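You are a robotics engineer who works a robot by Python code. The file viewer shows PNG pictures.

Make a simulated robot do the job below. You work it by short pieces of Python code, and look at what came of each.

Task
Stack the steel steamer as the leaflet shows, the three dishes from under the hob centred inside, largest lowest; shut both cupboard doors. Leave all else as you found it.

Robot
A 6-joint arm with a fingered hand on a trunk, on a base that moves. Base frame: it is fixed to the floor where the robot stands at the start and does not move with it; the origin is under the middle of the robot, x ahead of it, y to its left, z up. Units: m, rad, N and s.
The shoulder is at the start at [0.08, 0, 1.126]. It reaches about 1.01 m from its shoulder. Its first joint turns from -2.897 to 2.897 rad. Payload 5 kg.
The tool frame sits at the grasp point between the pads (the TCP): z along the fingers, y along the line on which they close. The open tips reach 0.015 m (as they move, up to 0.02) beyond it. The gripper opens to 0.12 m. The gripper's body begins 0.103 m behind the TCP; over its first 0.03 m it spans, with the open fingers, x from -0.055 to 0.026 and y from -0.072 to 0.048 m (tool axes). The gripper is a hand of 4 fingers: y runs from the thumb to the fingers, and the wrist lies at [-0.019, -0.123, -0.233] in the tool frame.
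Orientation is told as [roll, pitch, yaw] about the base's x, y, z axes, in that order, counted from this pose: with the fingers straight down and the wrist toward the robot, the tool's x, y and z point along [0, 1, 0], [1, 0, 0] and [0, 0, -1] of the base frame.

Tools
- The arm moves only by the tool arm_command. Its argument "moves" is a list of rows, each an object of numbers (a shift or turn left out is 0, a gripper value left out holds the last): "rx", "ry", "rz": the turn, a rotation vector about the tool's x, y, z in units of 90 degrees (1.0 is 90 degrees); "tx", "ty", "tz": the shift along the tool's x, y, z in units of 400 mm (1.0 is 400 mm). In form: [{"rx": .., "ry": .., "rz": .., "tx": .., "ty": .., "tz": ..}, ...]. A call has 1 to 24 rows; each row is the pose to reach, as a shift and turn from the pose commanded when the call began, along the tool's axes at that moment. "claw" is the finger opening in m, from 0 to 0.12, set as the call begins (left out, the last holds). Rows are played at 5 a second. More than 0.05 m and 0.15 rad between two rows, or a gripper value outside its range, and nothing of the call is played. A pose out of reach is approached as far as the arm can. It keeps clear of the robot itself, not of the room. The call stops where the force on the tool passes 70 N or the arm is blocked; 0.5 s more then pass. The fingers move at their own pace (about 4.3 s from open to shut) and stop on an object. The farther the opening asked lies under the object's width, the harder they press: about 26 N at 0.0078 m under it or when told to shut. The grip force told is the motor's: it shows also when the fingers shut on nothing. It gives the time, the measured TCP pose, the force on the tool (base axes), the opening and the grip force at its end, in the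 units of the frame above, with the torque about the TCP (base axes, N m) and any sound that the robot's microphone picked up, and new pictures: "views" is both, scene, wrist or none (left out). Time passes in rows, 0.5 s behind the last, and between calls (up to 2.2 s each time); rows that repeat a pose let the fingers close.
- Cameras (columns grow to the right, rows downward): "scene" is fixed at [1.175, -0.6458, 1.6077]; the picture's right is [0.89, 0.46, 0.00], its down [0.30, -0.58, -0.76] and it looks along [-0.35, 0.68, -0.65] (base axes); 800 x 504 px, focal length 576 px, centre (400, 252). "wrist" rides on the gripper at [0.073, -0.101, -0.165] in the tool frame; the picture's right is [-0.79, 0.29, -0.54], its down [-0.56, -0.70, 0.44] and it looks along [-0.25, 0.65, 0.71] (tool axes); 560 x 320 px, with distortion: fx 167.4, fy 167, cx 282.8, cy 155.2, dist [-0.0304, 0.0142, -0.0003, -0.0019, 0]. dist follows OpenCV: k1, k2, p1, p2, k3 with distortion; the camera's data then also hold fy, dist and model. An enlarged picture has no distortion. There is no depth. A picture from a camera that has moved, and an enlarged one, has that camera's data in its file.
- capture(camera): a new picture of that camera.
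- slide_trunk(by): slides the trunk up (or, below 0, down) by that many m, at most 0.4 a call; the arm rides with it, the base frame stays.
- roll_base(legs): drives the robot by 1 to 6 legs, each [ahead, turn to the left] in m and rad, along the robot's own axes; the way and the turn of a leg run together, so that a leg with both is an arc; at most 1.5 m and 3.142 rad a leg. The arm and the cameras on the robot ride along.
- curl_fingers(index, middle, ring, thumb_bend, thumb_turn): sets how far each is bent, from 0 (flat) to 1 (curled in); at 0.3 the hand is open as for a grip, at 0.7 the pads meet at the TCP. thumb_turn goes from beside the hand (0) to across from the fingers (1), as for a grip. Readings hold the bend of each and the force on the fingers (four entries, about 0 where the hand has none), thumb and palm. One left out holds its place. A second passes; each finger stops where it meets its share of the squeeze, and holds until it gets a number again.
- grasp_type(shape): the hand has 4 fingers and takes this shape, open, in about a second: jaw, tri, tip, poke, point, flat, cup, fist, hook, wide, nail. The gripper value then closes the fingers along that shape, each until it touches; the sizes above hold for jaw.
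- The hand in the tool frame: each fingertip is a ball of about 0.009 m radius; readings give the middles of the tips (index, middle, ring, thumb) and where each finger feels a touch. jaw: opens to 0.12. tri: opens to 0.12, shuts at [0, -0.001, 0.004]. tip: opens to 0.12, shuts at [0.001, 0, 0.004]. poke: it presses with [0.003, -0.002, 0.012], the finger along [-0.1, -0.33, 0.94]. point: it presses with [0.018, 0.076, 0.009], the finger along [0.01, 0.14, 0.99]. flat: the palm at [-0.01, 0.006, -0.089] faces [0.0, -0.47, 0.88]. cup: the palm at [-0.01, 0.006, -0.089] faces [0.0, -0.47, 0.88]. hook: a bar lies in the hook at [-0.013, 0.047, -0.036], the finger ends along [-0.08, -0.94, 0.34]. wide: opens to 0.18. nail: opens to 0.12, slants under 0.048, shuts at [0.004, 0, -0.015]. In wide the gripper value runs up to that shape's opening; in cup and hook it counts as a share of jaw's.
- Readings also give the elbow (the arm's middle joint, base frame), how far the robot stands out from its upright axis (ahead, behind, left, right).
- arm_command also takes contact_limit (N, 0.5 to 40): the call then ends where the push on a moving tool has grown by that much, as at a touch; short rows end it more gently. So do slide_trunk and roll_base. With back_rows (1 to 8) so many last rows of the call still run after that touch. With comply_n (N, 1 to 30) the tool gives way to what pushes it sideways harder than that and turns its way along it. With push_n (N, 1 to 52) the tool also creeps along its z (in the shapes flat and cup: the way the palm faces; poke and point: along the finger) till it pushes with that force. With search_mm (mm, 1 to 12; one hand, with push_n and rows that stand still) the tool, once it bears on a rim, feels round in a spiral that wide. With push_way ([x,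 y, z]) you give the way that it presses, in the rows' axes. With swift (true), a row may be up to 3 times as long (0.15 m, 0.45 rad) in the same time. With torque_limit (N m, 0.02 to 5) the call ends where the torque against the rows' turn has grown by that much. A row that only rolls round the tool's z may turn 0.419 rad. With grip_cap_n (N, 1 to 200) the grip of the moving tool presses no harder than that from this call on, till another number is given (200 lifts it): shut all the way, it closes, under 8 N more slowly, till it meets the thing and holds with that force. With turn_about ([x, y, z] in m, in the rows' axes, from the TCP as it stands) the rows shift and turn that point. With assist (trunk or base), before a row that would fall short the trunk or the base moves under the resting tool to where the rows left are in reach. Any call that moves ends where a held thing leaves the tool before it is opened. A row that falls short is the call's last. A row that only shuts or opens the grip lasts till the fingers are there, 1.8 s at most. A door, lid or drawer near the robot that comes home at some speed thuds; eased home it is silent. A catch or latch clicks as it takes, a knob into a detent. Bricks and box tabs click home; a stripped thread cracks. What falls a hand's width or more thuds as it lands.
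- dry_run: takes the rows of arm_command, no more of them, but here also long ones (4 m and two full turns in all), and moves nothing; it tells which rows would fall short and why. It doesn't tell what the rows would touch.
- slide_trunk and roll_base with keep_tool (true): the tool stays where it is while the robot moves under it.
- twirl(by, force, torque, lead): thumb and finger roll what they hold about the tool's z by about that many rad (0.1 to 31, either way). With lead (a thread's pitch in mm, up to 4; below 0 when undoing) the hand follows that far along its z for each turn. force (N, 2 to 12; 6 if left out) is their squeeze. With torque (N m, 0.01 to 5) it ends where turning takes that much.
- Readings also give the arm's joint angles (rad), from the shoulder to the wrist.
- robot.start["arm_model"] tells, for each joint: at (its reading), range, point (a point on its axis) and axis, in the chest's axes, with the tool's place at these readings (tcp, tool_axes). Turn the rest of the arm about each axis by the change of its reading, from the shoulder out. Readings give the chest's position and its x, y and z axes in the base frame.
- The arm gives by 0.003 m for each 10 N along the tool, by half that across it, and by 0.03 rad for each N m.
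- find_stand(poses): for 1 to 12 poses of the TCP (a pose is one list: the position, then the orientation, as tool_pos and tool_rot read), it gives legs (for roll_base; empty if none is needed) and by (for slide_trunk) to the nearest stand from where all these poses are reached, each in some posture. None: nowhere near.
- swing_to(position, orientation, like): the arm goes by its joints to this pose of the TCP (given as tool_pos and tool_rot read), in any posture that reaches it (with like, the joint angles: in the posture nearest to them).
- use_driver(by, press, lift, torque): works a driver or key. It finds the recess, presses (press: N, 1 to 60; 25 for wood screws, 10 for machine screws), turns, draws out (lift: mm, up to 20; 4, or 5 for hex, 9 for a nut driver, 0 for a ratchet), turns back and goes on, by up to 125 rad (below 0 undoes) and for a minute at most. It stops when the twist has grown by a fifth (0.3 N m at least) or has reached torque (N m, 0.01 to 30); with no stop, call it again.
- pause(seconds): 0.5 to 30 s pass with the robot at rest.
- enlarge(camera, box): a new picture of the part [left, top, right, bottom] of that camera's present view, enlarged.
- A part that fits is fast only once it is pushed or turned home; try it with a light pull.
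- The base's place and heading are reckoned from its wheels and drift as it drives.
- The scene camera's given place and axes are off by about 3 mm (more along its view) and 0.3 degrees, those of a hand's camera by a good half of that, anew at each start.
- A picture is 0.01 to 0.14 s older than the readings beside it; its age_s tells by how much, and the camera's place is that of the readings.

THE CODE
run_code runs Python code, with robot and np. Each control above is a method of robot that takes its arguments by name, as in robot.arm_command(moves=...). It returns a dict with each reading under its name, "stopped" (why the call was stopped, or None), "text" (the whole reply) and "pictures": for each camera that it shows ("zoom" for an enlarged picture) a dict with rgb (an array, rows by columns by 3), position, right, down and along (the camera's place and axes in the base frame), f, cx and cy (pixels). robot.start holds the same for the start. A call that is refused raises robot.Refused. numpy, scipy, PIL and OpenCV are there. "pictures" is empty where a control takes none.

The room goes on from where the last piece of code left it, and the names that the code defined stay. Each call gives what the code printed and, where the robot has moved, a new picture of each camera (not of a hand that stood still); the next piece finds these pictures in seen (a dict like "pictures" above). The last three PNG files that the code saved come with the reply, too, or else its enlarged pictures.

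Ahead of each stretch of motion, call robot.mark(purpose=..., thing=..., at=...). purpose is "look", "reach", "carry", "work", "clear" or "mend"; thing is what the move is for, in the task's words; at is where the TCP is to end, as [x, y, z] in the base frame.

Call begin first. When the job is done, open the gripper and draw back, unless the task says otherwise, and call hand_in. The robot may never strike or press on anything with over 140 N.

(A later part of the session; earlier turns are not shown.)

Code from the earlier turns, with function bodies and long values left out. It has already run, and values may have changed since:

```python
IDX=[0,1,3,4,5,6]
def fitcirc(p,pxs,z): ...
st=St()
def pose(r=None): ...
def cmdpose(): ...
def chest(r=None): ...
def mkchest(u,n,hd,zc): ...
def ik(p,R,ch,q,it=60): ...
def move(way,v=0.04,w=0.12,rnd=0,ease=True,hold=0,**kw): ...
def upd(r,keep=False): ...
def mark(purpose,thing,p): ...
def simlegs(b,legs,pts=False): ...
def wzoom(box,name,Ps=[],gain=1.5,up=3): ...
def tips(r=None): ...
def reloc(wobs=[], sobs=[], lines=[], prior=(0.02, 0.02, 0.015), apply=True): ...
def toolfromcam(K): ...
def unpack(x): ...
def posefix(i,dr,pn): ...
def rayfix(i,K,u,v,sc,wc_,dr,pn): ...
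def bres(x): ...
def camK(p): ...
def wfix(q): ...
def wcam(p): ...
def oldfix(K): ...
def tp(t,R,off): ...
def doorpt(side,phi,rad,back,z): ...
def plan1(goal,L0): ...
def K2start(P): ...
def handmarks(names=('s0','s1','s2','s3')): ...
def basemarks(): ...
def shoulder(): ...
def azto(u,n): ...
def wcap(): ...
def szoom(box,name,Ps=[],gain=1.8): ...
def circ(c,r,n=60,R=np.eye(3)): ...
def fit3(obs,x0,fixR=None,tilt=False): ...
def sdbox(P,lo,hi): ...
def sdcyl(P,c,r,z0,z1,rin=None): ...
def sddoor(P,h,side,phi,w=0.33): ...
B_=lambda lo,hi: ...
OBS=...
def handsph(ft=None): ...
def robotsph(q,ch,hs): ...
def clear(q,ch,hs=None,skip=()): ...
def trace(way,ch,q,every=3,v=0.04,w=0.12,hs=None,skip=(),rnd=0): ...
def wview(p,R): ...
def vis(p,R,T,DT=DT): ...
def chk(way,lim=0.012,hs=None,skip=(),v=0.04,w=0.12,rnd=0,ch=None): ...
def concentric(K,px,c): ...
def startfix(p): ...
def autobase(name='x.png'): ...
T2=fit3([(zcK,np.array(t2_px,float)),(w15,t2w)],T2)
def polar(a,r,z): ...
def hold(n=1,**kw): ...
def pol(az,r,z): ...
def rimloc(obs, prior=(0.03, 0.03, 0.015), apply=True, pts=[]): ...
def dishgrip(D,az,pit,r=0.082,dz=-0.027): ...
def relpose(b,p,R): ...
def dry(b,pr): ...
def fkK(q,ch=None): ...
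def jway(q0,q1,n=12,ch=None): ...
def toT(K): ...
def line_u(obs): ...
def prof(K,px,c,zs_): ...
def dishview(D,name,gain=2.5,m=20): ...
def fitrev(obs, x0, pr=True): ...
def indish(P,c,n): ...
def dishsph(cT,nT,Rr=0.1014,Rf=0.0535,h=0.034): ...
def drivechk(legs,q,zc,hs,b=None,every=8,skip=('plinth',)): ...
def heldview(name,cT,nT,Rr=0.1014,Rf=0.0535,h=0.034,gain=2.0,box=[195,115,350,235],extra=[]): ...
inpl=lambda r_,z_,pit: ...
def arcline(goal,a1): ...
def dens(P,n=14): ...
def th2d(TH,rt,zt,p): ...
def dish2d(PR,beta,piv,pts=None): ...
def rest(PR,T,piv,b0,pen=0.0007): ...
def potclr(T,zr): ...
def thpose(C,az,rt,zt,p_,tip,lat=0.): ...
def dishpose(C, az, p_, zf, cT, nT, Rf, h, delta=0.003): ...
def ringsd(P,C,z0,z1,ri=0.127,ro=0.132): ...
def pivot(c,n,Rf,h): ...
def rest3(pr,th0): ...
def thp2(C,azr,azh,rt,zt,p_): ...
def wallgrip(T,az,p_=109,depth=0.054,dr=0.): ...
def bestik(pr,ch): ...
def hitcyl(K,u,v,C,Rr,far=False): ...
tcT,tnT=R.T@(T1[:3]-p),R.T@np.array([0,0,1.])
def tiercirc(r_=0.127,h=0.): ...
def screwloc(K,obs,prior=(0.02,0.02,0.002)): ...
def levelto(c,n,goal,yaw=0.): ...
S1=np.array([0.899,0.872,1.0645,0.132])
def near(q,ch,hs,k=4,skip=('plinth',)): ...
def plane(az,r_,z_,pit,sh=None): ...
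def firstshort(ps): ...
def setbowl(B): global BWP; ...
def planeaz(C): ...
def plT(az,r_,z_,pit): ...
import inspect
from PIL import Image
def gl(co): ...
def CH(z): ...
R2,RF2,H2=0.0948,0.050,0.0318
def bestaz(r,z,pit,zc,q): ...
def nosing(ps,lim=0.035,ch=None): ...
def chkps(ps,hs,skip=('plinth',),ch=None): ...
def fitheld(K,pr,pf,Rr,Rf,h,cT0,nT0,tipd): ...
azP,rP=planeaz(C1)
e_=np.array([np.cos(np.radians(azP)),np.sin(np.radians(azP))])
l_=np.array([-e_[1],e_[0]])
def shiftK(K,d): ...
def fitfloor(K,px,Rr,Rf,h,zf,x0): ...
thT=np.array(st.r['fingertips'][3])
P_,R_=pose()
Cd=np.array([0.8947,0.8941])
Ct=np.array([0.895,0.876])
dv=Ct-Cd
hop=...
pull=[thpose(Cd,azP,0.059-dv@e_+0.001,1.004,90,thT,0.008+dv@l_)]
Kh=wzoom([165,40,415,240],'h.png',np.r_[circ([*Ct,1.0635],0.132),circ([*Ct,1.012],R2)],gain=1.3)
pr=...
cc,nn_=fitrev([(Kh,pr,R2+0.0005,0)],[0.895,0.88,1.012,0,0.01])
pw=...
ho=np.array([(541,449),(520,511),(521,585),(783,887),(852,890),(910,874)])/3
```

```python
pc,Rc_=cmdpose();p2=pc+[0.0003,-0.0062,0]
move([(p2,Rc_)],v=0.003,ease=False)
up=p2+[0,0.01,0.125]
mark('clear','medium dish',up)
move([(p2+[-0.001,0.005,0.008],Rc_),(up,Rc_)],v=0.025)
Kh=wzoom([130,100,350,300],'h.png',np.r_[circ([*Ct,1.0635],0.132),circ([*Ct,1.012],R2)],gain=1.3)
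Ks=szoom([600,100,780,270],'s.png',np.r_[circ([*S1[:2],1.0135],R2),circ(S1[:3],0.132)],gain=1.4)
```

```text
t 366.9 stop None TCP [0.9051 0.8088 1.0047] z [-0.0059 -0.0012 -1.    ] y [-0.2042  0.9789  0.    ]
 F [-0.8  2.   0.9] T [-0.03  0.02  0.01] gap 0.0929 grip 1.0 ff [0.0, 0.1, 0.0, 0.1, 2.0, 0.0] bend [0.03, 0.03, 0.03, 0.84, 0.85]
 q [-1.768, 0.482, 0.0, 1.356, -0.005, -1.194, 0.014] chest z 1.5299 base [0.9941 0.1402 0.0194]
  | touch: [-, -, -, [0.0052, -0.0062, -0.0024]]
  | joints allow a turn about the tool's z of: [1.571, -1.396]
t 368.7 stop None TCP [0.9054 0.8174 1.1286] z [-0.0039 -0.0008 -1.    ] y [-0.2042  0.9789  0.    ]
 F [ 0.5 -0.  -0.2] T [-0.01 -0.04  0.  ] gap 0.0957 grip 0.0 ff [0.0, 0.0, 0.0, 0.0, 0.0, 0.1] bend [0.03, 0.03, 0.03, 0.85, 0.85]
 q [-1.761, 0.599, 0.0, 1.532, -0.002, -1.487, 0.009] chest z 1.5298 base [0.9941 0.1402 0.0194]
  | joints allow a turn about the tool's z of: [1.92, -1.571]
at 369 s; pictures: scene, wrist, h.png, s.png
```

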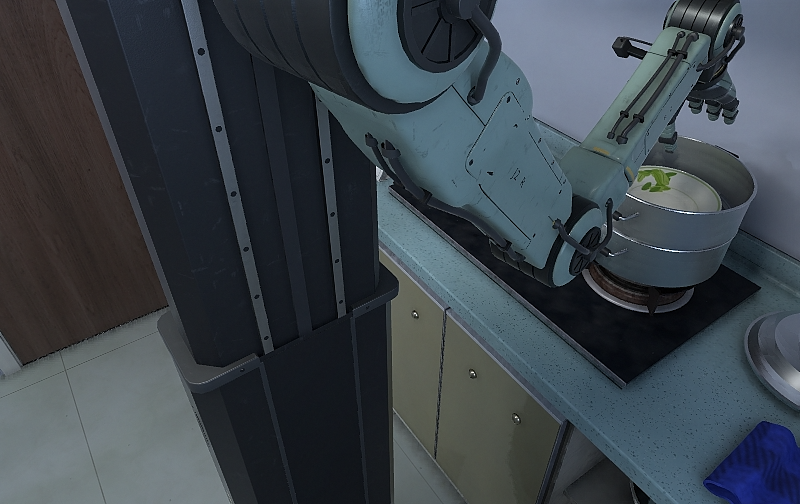

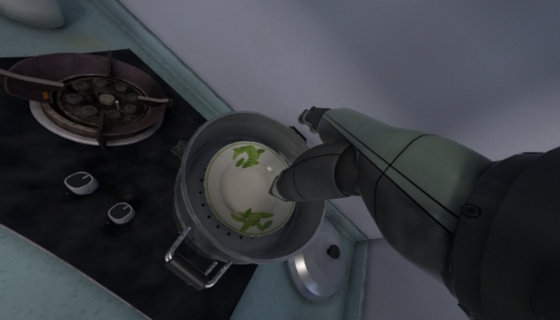

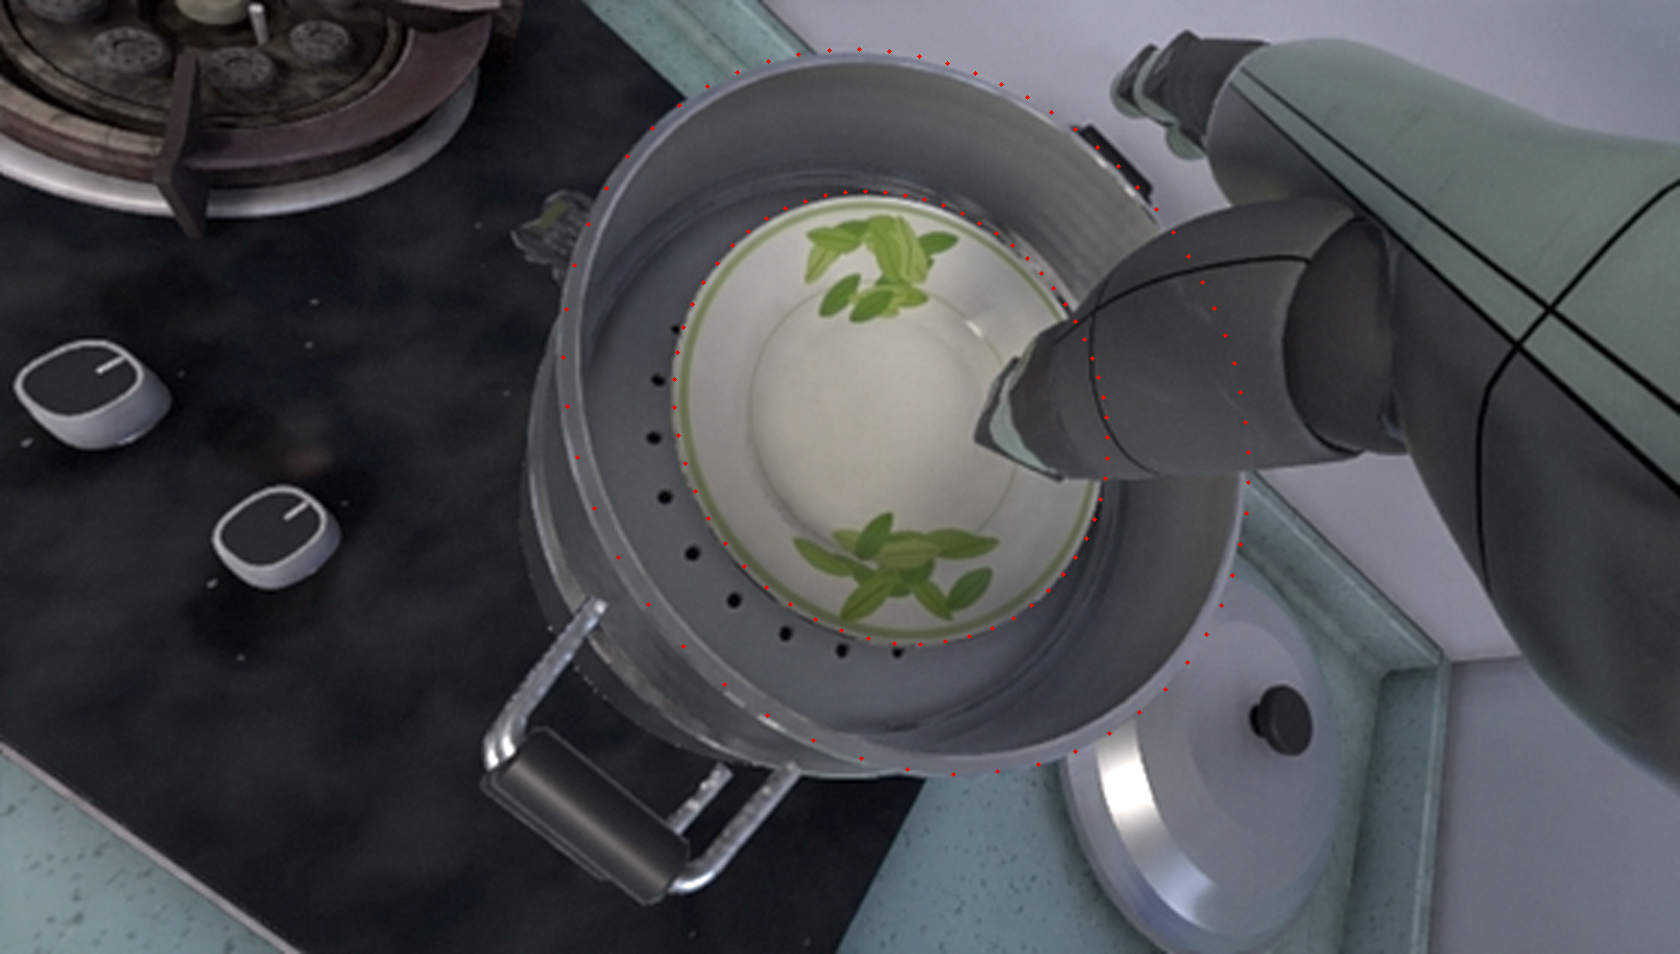

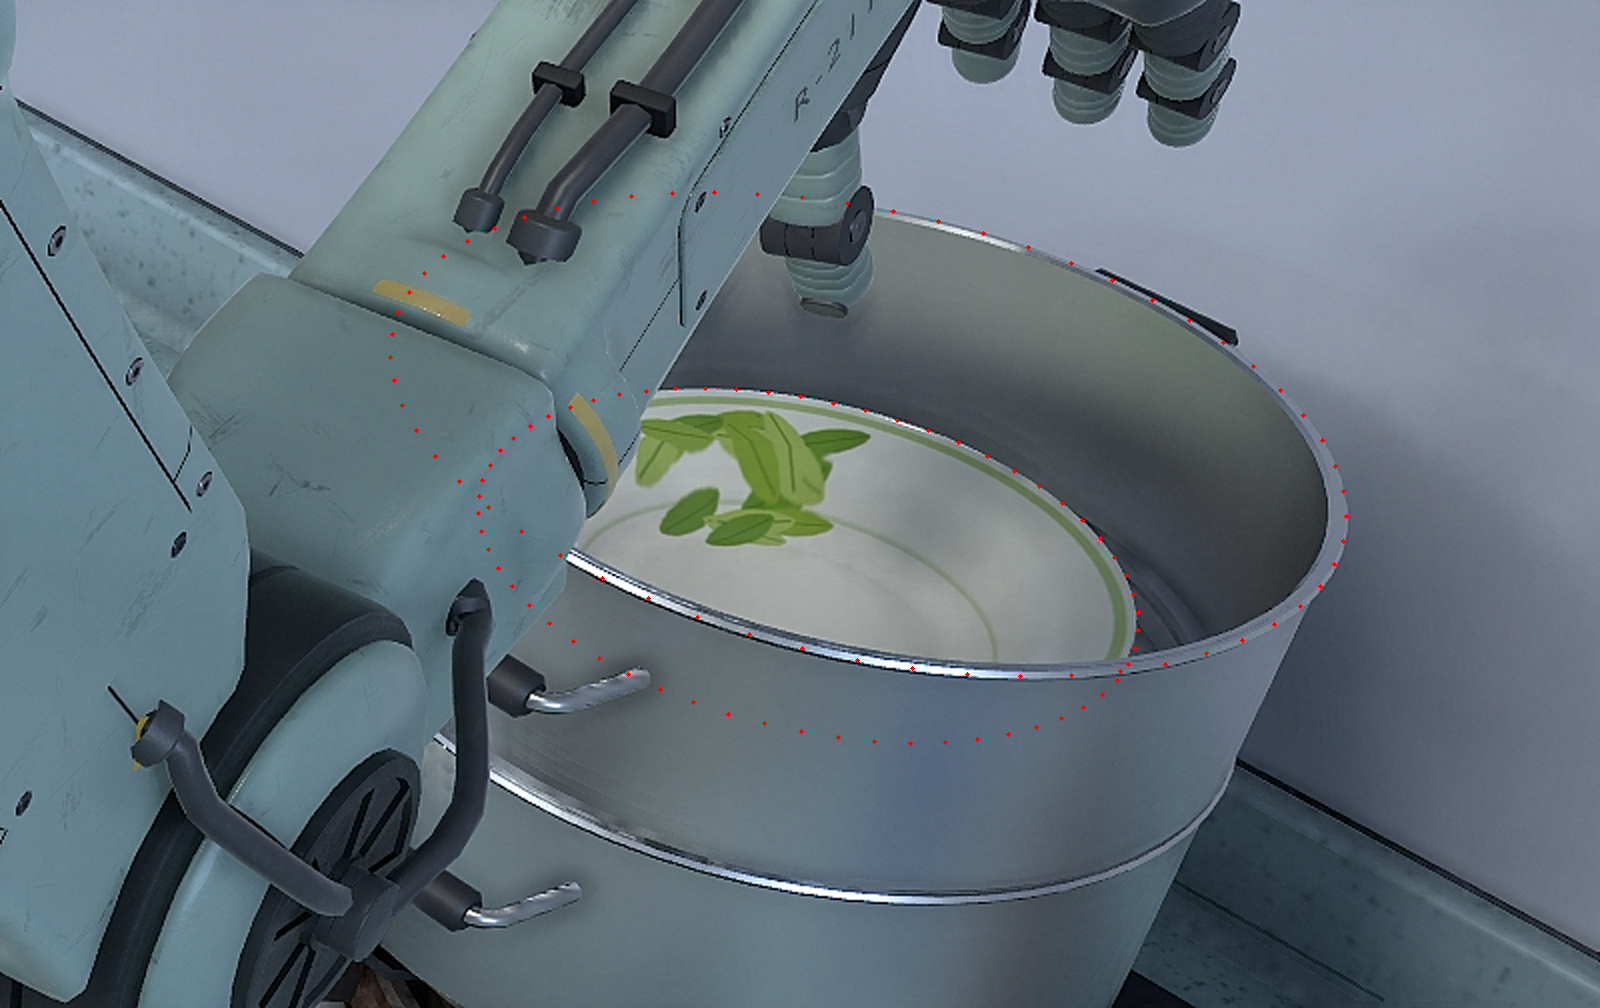

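```python
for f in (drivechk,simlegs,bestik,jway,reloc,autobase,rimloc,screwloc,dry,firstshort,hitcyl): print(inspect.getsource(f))
print(list(OBS),T2)
hs5_=handsph([[0.008,0.034,0.005],[-0.014,0.034,0.005],[-0.036,0.035,0],[0,-0.035,0.004]])
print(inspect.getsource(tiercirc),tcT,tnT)
for ga in (-42,-128,-135):
  for bu in (0.06,0.10):
    for zc in (1.25,1.32,1.39):
        ch=mkchest(bu,0.122,1.2,zc);o=[]
        q=np.array([-2.1,0.6,0,1.3,0,-1.8,2.6 if ga>-60 else -2.0])
        for sg in (1,-1):
            q[6]=sg*2.2;g=wallgrip(T2,ga);q1,er=ik(*g,ch,q,150)
            if er<2e-3:
                q2,e2=ik(g[0]+[0,0,0.08],g[1],ch,q1);print(ga,bu,zc,np.round(q1[IDX],2),np.round(q2[IDX][[2,4]],2),round(e2,3),near(q1,ch,hs5_,2,('plinth','t2','top'))[0])
```

```text
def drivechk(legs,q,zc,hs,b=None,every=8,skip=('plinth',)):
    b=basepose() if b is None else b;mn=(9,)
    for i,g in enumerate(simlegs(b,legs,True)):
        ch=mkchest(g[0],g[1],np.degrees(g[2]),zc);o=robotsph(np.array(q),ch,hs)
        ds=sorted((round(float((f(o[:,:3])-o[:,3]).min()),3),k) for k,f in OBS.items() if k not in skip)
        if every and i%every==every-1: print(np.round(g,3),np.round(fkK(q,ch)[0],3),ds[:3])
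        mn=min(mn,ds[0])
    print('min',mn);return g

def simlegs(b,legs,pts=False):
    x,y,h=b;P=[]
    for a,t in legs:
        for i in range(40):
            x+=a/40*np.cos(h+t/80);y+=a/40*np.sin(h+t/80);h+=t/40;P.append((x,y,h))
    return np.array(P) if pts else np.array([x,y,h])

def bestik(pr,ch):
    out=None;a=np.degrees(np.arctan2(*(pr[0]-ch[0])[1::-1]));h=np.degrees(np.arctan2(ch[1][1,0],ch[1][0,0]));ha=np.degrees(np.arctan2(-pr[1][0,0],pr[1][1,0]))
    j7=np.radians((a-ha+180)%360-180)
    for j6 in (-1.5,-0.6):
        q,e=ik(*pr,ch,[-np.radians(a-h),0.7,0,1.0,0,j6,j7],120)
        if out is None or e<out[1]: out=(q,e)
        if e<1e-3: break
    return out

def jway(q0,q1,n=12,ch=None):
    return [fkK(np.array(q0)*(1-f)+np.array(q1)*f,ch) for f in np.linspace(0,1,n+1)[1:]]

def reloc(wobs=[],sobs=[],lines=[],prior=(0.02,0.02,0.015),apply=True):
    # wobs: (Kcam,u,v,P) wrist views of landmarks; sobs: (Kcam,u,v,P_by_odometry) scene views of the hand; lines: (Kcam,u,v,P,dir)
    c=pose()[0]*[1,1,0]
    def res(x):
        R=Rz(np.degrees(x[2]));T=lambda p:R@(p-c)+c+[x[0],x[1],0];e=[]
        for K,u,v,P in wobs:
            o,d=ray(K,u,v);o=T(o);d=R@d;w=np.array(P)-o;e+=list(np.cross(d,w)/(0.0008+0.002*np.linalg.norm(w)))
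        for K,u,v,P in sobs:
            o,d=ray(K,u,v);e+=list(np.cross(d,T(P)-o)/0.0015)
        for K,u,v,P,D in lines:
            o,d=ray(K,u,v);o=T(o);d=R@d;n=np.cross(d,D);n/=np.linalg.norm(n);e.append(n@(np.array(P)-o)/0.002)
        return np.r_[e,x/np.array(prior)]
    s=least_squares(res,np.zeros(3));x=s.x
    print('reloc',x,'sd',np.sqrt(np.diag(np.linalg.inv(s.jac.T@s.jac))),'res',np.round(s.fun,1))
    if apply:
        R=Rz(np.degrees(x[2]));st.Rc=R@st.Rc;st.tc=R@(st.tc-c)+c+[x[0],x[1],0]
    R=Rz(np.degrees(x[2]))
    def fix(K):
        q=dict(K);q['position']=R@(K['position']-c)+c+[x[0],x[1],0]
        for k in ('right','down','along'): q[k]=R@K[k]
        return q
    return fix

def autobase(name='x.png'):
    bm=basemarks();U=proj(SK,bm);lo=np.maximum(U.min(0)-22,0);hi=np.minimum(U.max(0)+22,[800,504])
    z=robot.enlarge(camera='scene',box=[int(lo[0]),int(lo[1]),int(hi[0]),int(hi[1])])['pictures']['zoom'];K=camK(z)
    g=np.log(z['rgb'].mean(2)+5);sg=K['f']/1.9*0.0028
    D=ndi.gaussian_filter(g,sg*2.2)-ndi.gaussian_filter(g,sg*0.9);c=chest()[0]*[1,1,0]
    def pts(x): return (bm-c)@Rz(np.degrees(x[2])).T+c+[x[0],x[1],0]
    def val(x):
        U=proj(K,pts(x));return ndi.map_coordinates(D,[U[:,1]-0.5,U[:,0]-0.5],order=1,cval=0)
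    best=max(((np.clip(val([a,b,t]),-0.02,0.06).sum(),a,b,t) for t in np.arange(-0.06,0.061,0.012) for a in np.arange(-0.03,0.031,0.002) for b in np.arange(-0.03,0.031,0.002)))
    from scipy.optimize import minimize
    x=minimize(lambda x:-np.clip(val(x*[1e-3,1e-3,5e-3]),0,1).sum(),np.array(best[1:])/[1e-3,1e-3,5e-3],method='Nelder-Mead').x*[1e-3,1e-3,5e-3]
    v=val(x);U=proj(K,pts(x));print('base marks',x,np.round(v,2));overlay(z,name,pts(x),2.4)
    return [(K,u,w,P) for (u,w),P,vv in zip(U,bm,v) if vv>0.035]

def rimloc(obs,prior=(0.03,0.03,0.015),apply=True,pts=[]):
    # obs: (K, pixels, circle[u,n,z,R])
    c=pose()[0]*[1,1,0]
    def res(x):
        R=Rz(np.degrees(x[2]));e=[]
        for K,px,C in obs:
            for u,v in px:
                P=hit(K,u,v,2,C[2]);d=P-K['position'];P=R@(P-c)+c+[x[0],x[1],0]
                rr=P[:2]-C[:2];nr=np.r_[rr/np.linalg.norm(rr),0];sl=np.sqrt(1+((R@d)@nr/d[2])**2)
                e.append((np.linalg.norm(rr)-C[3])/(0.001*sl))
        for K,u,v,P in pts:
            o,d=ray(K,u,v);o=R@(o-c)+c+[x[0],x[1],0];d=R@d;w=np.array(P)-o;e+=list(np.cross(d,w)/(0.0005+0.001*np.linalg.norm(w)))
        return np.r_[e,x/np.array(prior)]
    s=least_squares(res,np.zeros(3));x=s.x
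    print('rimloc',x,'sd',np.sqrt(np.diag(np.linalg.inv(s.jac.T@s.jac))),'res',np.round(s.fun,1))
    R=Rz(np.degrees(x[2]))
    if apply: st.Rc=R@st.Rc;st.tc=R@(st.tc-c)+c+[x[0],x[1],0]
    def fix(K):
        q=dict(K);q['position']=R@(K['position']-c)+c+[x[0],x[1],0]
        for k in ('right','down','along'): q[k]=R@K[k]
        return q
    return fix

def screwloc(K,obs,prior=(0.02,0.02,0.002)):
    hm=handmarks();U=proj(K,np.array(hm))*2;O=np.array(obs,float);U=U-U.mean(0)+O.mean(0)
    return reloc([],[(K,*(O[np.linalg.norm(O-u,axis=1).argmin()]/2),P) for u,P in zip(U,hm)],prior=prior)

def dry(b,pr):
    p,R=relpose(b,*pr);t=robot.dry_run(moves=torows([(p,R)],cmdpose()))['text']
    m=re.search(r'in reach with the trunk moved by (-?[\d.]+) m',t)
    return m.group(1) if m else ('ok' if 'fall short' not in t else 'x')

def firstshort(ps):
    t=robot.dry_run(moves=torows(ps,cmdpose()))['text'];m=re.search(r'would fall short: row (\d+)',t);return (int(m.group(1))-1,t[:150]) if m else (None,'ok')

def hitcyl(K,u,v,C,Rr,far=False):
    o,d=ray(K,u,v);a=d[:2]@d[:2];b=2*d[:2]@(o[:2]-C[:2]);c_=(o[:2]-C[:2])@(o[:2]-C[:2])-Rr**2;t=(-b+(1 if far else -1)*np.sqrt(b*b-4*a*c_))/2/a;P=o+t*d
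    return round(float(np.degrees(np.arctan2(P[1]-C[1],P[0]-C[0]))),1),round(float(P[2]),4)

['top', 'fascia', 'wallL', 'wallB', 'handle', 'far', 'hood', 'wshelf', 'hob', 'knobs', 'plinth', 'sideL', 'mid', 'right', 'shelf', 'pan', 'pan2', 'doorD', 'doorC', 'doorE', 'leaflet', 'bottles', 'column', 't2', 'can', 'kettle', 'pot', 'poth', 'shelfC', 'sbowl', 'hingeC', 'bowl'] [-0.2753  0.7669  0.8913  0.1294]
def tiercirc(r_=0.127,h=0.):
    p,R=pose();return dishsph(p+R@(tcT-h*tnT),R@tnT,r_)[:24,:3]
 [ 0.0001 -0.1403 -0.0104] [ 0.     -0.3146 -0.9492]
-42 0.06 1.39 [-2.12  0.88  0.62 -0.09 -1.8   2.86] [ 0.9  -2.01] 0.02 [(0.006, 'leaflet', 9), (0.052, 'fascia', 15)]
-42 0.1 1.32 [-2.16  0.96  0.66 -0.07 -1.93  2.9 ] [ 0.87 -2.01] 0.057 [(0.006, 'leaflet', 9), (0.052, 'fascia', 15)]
at 369 s; pictures: none, as the robot has not moved
```

```python
def tiersph(cT,nT,hT):
    a=hT-nT*(hT@nT);a/=np.linalg.norm(a);b=np.cross(nT,a);t=np.linspace(0,2*np.pi,25)[:-1];E=np.outer(np.cos(t),a)+np.outer(np.sin(t),b)
    H=[cT-0.02*nT+s*0.178*a+k*0.03*b for s in(1,-1) for k in(-1,0,1)]
    return np.r_[np.c_[np.r_[cT+0.13*E,cT-0.093*nT+0.123*E],np.full(48,0.002)],np.c_[H,np.full(6,0.012)]]
g=drivechk([[-0.93,0]],st.r['joint angles'],1.53,handsph(),every=5)
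ga=-46;gT=wallgrip(T2,ga);gL=wallgrip(T2,ga,112)
hs0=handsph([[0.008,0.009,0.005],[-0.014,0.009,0.005],[-0.036,0.01,0],[0,-0.01,0.004]])
hsT=np.r_[hs0,tiersph(gL[1].T@(T2[:3]-gL[0]),gL[1].T@[0,0,1.],gL[1].T@[0,1.,0])]
hs4=handsph([[0.008,0.029,0.005],[-0.014,0.029,0.005],[-0.036,0.03,0],[0,-0.03,0.004]])
for bu,bn in ((0.06,0.122),(0.08,0.122),(0.08,0.10)):
  for zc in (1.33,1.36,1.39):
    ch=mkchest(bu,bn,1.2,zc);q1,er=ik(*gT,ch,[-2.1,0.8,0,0.7,0,-1.8,2.8],150);print(bu,bn,zc,np.round(q1[IDX],2),round(er,3),near(q1,ch,hs4,2,('plinth','t2','top'))[0])
ch=mkchest(0.07,0.122,1.2,1.558)
for dr_,dz,p_ in ((0.0,0.18,112),(0.02,0.24,112),(0.03,0.29,112),(0.035,0.29,112),(0.04,0.29,112),(0.035,0.30,110)):
    g=wallgrip(T2[:3]+[dr_*-0.515,dr_*0.857,dz],ga,p_);q2,er=ik(*g,ch,q1,150);print(dr_,dz,p_,np.round(q2[IDX],2),round(er,3),near(q2,ch,hsT,3,('plinth','t2','top'))[0])
tP=np.array([[0.1,0.75,1.2],[-0.2,0.7,0.85],[-0.2,0.75,1.0]]);print(OBS['leaflet'](tP))
```

```text
[0.878 0.138 0.019] [0.795 0.813 1.13 ] [(0.056, 'pot'), (0.112, 'poth'), (0.17, 'hood')]
[0.762 0.136 0.019] [0.679 0.811 1.13 ] [(0.11, 'pot'), (0.17, 'hood'), (0.183, 'wallB')]
[0.645 0.133 0.019] [0.562 0.809 1.13 ] [(0.17, 'hood'), (0.185, 'wallB'), (0.203, 'pot')]
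[0.529 0.131 0.019] [0.446 0.806 1.13 ] [(0.13, 'bottles'), (0.145, 'leaflet'), (0.162, 'wshelf')]
[0.413 0.129 0.019] [0.33  0.804 1.13 ] [(0.055, 'wshelf'), (0.062, 'leaflet'), (0.071, 'bottles')]
[0.297 0.127 0.019] [0.214 0.802 1.13 ] [(0.022, 'wshelf'), (0.058, 'leaflet'), (0.069, 'bottles')]
[0.18  0.124 0.019] [0.097 0.8   1.13 ] [(0.024, 'wshelf'), (0.057, 'leaflet'), (0.069, 'bottles')]
[0.064 0.122 0.019] [-0.019  0.797  1.13 ] [(0.025, 'wshelf'), (0.057, 'leaflet'), (0.069, 'bottles')]
min (0.022, 'wshelf')
0.06 0.122 1.33 [-2.13  0.85  0.84 -0.07 -2.01  2.93] 0.0 [(0.017, 'leaflet', 9), (0.054, 'fascia', 15)]
0.06 0.122 1.36 [-2.13  0.86  0.75 -0.06 -1.92  2.94] 0.0 [(0.017, 'leaflet', 9), (0.054, 'fascia', 15)]
0.06 0.122 1.39 [-2.13  0.88  0.62 -0.06 -1.81  2.94] 0.0 [(0.017, 'leaflet', 9), (0.054, 'fascia', 15)]
0.08 0.122 1.33 [-2.15  0.9   0.75 -0.06 -1.96  2.96] 0.0 [(0.017, 'leaflet', 9), (0.054, 'fascia', 15)]
0.08 0.122 1.36 [-2.15  0.92  0.63 -0.05 -1.86  2.97] 0.0 [(0.017, 'leaflet', 9), (0.054, 'fascia', 15)]
0.08 0.122 1.39 [-2.15  0.96  0.45 -0.05 -1.72  2.97] 0.0 [(0.017, 'leaflet', 9), (0.054, 'fascia', 15)]
0.08 0.1 1.33 [-2.13  1.01  0.53 -0.06 -1.85  2.95] 0.0 [(0.017, 'leaflet', 9), (0.054, 'fascia', 15)]
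0.08 0.1 1.36 [-2.13  1.12  0.21 -0.06 -1.63  2.96] 0.0 [(0.017, 'leaflet', 9), (0.054, 'fascia', 15)]
0.08 0.1 1.39 [-2.13  1.13  0.1  -0.06 -1.54  2.97] 0.013 [(0.016, 'leaflet', 9), (0.058, 'fascia', 10)]
0.0 0.18 112 [-2.13  0.82  0.82 -2.86  1.89 -0.2 ] 0.131 [(-0.031, 'wallL', 56), (0.089, 'leaflet', 45), (0.124, 'bottles', 47)]
0.02 0.24 112 [-2.13  0.9   0.84 -2.86  1.99 -0.2 ] 0.131 [(-0.042, 'wallL', 56), (0.111, 'wshelf', 74), (0.112, 'leaflet', 45)]
0.03 0.29 112 [-1.93  1.18  0.4  -0.71  1.92  2.15] 0.86 [(0.066, 'wallL', 58), (0.08, 'wshelf', 'a12'), (0.27, 'wallB', 'a12')]
0.035 0.29 112 [-1.91  1.4   0.1  -1.67  2.01  1.1 ] 0.618 [(0.041, 'wallL', 59), (0.062, 'wshelf', 'a12'), (0.108, 'leaflet', 76)]
0.04 0.29 112 [-1.92  1.43  0.04 -1.84  2.01  0.95] 0.572 [(0.043, 'wallL', 59), (0.067, 'wshelf', 'a12'), (0.075, 'leaflet', 76)]
0.035 0.3 110 [-1.98  1.39  0.17 -2.42  2.    0.4 ] 0.386 [(0.008, 'wshelf', 28), (0.032, 'wallL', 58), (0.065, 'bottles', 74)]
[0.1393 0.0786 0.078 ]
at 369 s; pictures: none, as the robot has not moved
```

```python
ga=-44;gL=wallgrip(T2,ga,112)
hsT=np.r_[hs0,tiersph(gL[1].T@(T2[:3]-gL[0]),gL[1].T@[0,0,1.],gL[1].T@[0,1.,0])]
ch=mkchest(0.065,0.122,1.2,1.558);qs=[-2.13,0.88,0,0.62,-0.06,-1.81,2.9]
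for dr_,dz,p_ in ((0.0,0.17,112),(0.02,0.24,112),(0.03,0.29,112),(0.035,0.29,112),(0.04,0.29,112),(0.035,0.30,112)):
    g=wallgrip(T2[:3]+[dr_*-0.515,dr_*0.857,dz],ga,p_);q2,er=ik(*g,ch,qs,150);print(dr_,dz,p_,np.round(q2[IDX],2),round(er,3),near(q2,ch,hsT,3,('plinth','t2','top'))[0])
drivechk([[0.56,0]],q2,1.558,hsT,b=[0.065,0.122,0.02],every=5)
for bu,bn in ((0.6,0.13),(0.66,0.13),(0.72,0.13),(0.99,0.13),(0.99,0.11)):
  for zr in (1.145,1.18):
    ch=mkchest(bu,bn,1.2,1.558);g=wallgrip([0.899,0.872,zr],ga,112);q3,er=ik(*g,ch,[-1.3,0.8,0,0.8,-0.3,-1.8,2.2],150);print(bu,bn,zr,np.round(q3[IDX],2),round(er,3),near(q3,ch,hsT,2,('plinth','pot','poth'))[0])
```

```text
0.0 0.17 112 [-2.12  0.82  0.74 -0.06 -1.82  2.9 ] 0.0 [(0.026, 'leaflet', 44), (0.038, 'wallL', 32), (0.051, 'bottles', 47)]
0.02 0.24 112 [-2.12  0.89  0.8  -0.06 -1.95  2.89] 0.0 [(0.027, 'wallL', 32), (0.039, 'leaflet', 68), (0.055, 'bottles', 71)]
0.03 0.29 112 [-2.12  0.95  0.84 -0.07 -2.01  2.89] 0.014 [(0.014, 'wshelf', 49), (0.018, 'wallL', 32), (0.057, 'leaflet', 68)]
0.035 0.29 112 [-2.12  0.97  0.79 -0.07 -2.01  2.89] 0.005 [(0.017, 'wshelf', 49), (0.018, 'wallL', 32), (0.055, 'leaflet', 68)]
0.04 0.29 112 [-2.12  0.99  0.75 -0.07 -2.    2.89] 0.0 [(0.017, 'wallL', 32), (0.018, 'wshelf', 49), (0.055, 'leaflet', 68)]
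0.035 0.3 112 [-2.12  0.98  0.82 -0.07 -2.01  2.89] 0.015 [(0.004, 'wshelf', 49), (0.015, 'wallL', 32), (0.061, 'bottles', 70)]
[0.135 0.123 0.02 ] [-0.135  0.717  1.136] [(-0.002, 'wshelf'), (0.032, 'bottles'), (0.033, 'leaflet')]
[0.205 0.125 0.02 ] [-0.065  0.719  1.136] [(-0.002, 'wshelf'), (0.032, 'bottles'), (0.033, 'leaflet')]
[0.275 0.126 0.02 ] [0.005 0.72  1.136] [(-0.002, 'wshelf'), (0.032, 'bottles'), (0.032, 'leaflet')]
[0.345 0.128 0.02 ] [0.075 0.721 1.136] [(-0.002, 'wshelf'), (0.032, 'bottles'), (0.032, 'leaflet')]
[0.415 0.129 0.02 ] [0.145 0.723 1.136] [(-0.002, 'wshelf'), (0.032, 'bottles'), (0.032, 'leaflet')]
[0.485 0.13  0.02 ] [0.215 0.724 1.136] [(-0.002, 'wshelf'), (0.032, 'bottles'), (0.032, 'leaflet')]
[0.555 0.132 0.02 ] [0.285 0.726 1.136] [(-0.002, 'wshelf'), (0.032, 'bottles'), (0.032, 'leaflet')]
[0.625 0.133 0.02 ] [0.355 0.727 1.136] [(-0.002, 'wshelf'), (0.034, 'bottles'), (0.036, 'leaflet')]
min (-0.002, 'wshelf')
0.6 0.13 1.145 [-1.15  1.05  0.53 -0.25 -1.67  1.92] 0.0 [(0.063, 'wallB', 74), (0.181, 'hood', 'a12')]
0.6 0.13 1.18 [-1.15  1.04  0.66 -0.25 -1.78  1.89] 0.0 [(0.063, 'wallB', 74), (0.146, 'hood', 'a12')]
0.66 0.13 1.145 [-1.23  0.93  0.78 -0.24 -1.81  1.97] 0.0 [(0.063, 'wallB', 74), (0.181, 'hood', 'a12')]
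0.66 0.13 1.18 [-1.23  0.94  0.86 -0.25 -1.9   1.95] 0.0 [(0.063, 'wallB', 74), (0.146, 'hood', 'a12')]
0.72 0.13 1.145 [-1.31  0.86  0.92 -0.24 -1.9   2.04] 0.0 [(0.063, 'wallB', 74), (0.181, 'hood', 'a12')]
0.72 0.13 1.18 [-1.31  0.88  0.99 -0.25 -1.98  2.01] 0.0 [(0.063, 'wallB', 74), (0.146, 'hood', 'a12')]
0.99 0.13 1.145 [-1.72  0.82  0.99 -0.17 -2.01  2.45] 0.003 [(0.061, 'wallB', 74), (0.181, 'hood', 'a12')]
0.99 0.13 1.18 [-1.72  0.84  1.05 -0.18 -2.01  2.43] 0.037 [(0.044, 'wallB', 74), (0.145, 'hood', 'a12')]
0.99 0.11 1.145 [-1.71  0.9   0.84 -0.17 -1.94  2.46] 0.0 [(0.063, 'wallB', 74), (0.181, 'hood', 'a12')]
0.99 0.11 1.18 [-1.71  0.91  0.91 -0.17 -2.01  2.44] 0.009 [(0.058, 'wallB', 74), (0.146, 'hood', 'a12')]
at 369 s; pictures: none, as the robot has not moved
```

```python
G=np.array(np.meshgrid(np.arange(-0.5,0.5,0.01),np.arange(0.55,1.15,0.01),np.arange(0.8,1.6,0.01))).reshape(3,-1).T
for k in ('wshelf','bottles','leaflet','can','kettle'):
    m=OBS[k](G)<=0
    if m.any(): print(k,G[m].min(0),G[m].max(0))
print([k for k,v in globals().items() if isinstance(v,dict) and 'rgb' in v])
Image.fromarray(robot.start['pictures']['wrist']['rgb']).resize((1120,640)).save('w0.png')
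Image.fromarray(robot.start['pictures']['scene']['rgb']).resize((1600,1008)).save('s0.png')
```

```text
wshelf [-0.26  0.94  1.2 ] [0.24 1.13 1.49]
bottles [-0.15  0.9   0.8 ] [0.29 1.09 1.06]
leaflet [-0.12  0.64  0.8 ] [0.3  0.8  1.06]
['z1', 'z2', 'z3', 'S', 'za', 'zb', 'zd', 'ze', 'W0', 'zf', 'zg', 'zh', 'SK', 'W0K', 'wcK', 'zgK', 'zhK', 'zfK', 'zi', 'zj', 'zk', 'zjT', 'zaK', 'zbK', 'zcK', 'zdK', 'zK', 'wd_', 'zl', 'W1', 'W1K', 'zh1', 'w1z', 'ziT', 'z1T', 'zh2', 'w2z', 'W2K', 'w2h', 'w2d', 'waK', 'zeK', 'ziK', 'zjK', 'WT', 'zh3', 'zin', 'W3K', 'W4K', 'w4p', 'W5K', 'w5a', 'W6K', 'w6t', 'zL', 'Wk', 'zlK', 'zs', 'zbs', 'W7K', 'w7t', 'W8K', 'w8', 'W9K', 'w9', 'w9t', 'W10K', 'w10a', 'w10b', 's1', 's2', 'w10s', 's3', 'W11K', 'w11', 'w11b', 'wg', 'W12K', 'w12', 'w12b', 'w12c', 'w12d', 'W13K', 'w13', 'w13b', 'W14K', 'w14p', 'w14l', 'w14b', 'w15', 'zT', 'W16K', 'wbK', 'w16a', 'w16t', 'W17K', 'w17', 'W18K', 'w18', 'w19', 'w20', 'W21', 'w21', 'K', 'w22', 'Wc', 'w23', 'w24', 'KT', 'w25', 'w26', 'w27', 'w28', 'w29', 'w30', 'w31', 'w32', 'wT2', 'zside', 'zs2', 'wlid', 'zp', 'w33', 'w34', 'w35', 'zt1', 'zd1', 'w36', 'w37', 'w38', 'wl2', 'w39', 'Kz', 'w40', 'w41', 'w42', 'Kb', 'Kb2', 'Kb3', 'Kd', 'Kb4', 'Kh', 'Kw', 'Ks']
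at 369 s; pictures: w0.png, s0.png
```

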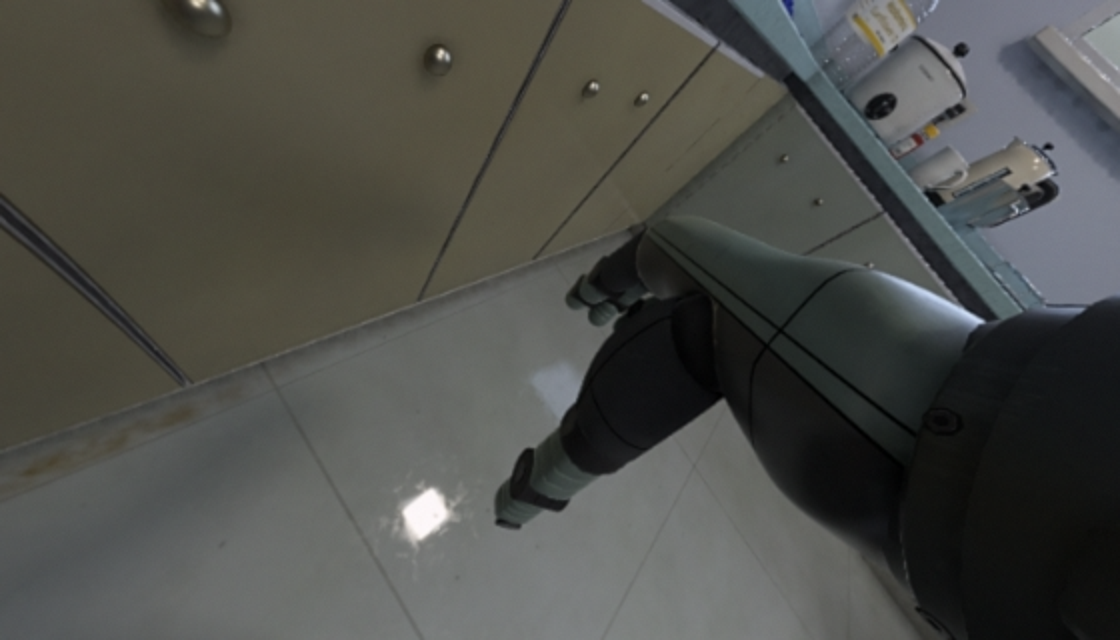

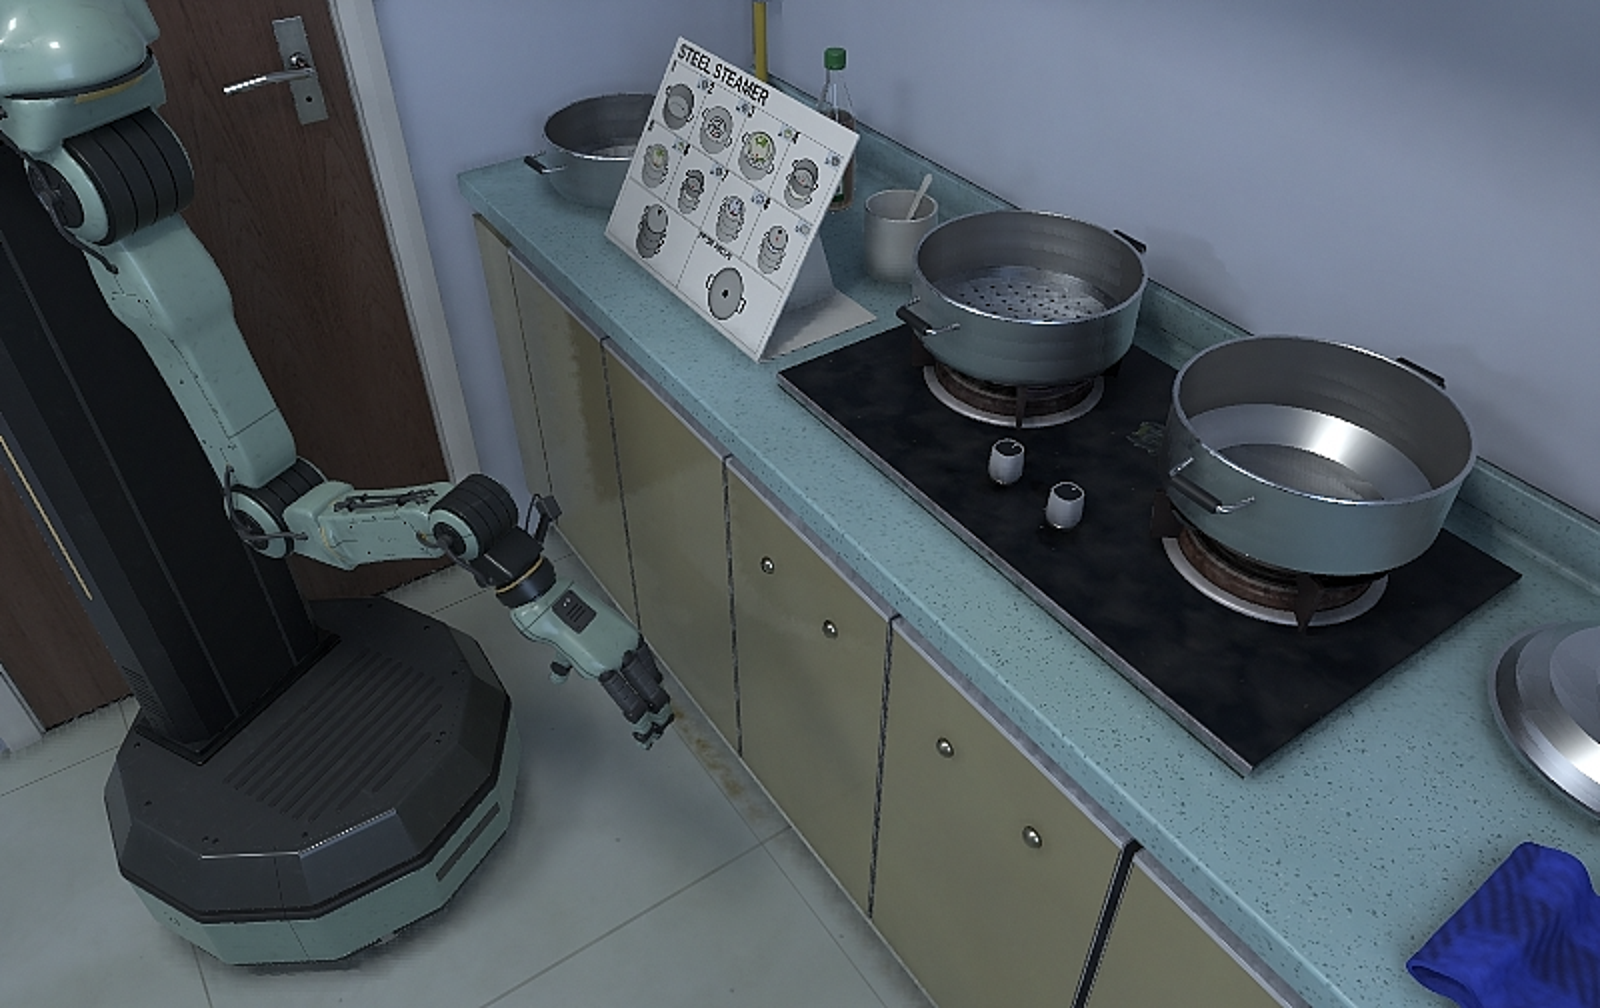

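```python
g=plane(112,0.63,1.14,88)
q,er=ik(*g,chest(),st.r['joint angles']);print(np.round(q,2),er)
drivechk([[-0.925,0]],q,1.53,hs4,every=0)
mark('reach','second tier',wallgrip(T2,ga)[0])
move([g],v=0.035,claw=0.04)
upd(robot.roll_base(legs=[[-0.92,0]]))
so=autobase('x.png');print(len(so))
Kw=wcap();Image.fromarray(Kw['rgb']).resize((1680,960),Image.LANCZOS).save('w.png')
```

```text
[-1.93  0.45  0.    1.81  0.   -1.58  0.  ] 1.1906128717273854e-06
min (0.066, 'pot')
t 370.2 stop None TCP [0.8187 0.7214 1.142 ] z [-0.0159  0.0346 -0.9993] y [-0.3685  0.9289  0.038 ]
 F [ 0.1  0.3 -0.4] T [-0.02 -0.01 -0.01] gap 0.0559 grip 0.2 ff [0.0, 0.0, 0.0, 0.0, 0.0, 0.0] bend [0.47, 0.54, 0.52, 0.51, 1.0]
 q [-1.93, 0.454, 0.0, 1.815, -0.002, -1.587, 0.005] chest z 1.5299 base [0.9941 0.1402 0.0194]
  | joints allow a turn about the tool's z of: [1.396, -1.745]
t 375.4 stop None TCP [-0.068   0.7156  1.141 ] z [-0.0136  0.0312 -0.9994] y [-0.3433  0.9386  0.034 ]
 F [0.3 1.  0.6] T [ 0.04 -0.02 -0.02] gap 0.0403 grip 0.0 ff [0.0, 0.1, 0.0, 0.0, 0.0, 0.0] bend [0.57, 0.56, 0.56, 0.56, 1.0]
 q [-1.93, 0.456, 0.0, 1.813, 0.0, -1.588, 0.005] chest z 1.5296 base [ 0.0861  0.1315 -0.0006]
base marks [-0.0063  0.0076 -0.    ] [0.19 0.23 0.25 0.23 0.23 0.26 0.23 0.25 0.25 0.25]
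10
at 375 s; pictures: scene, wrist, x.png, w.png
```

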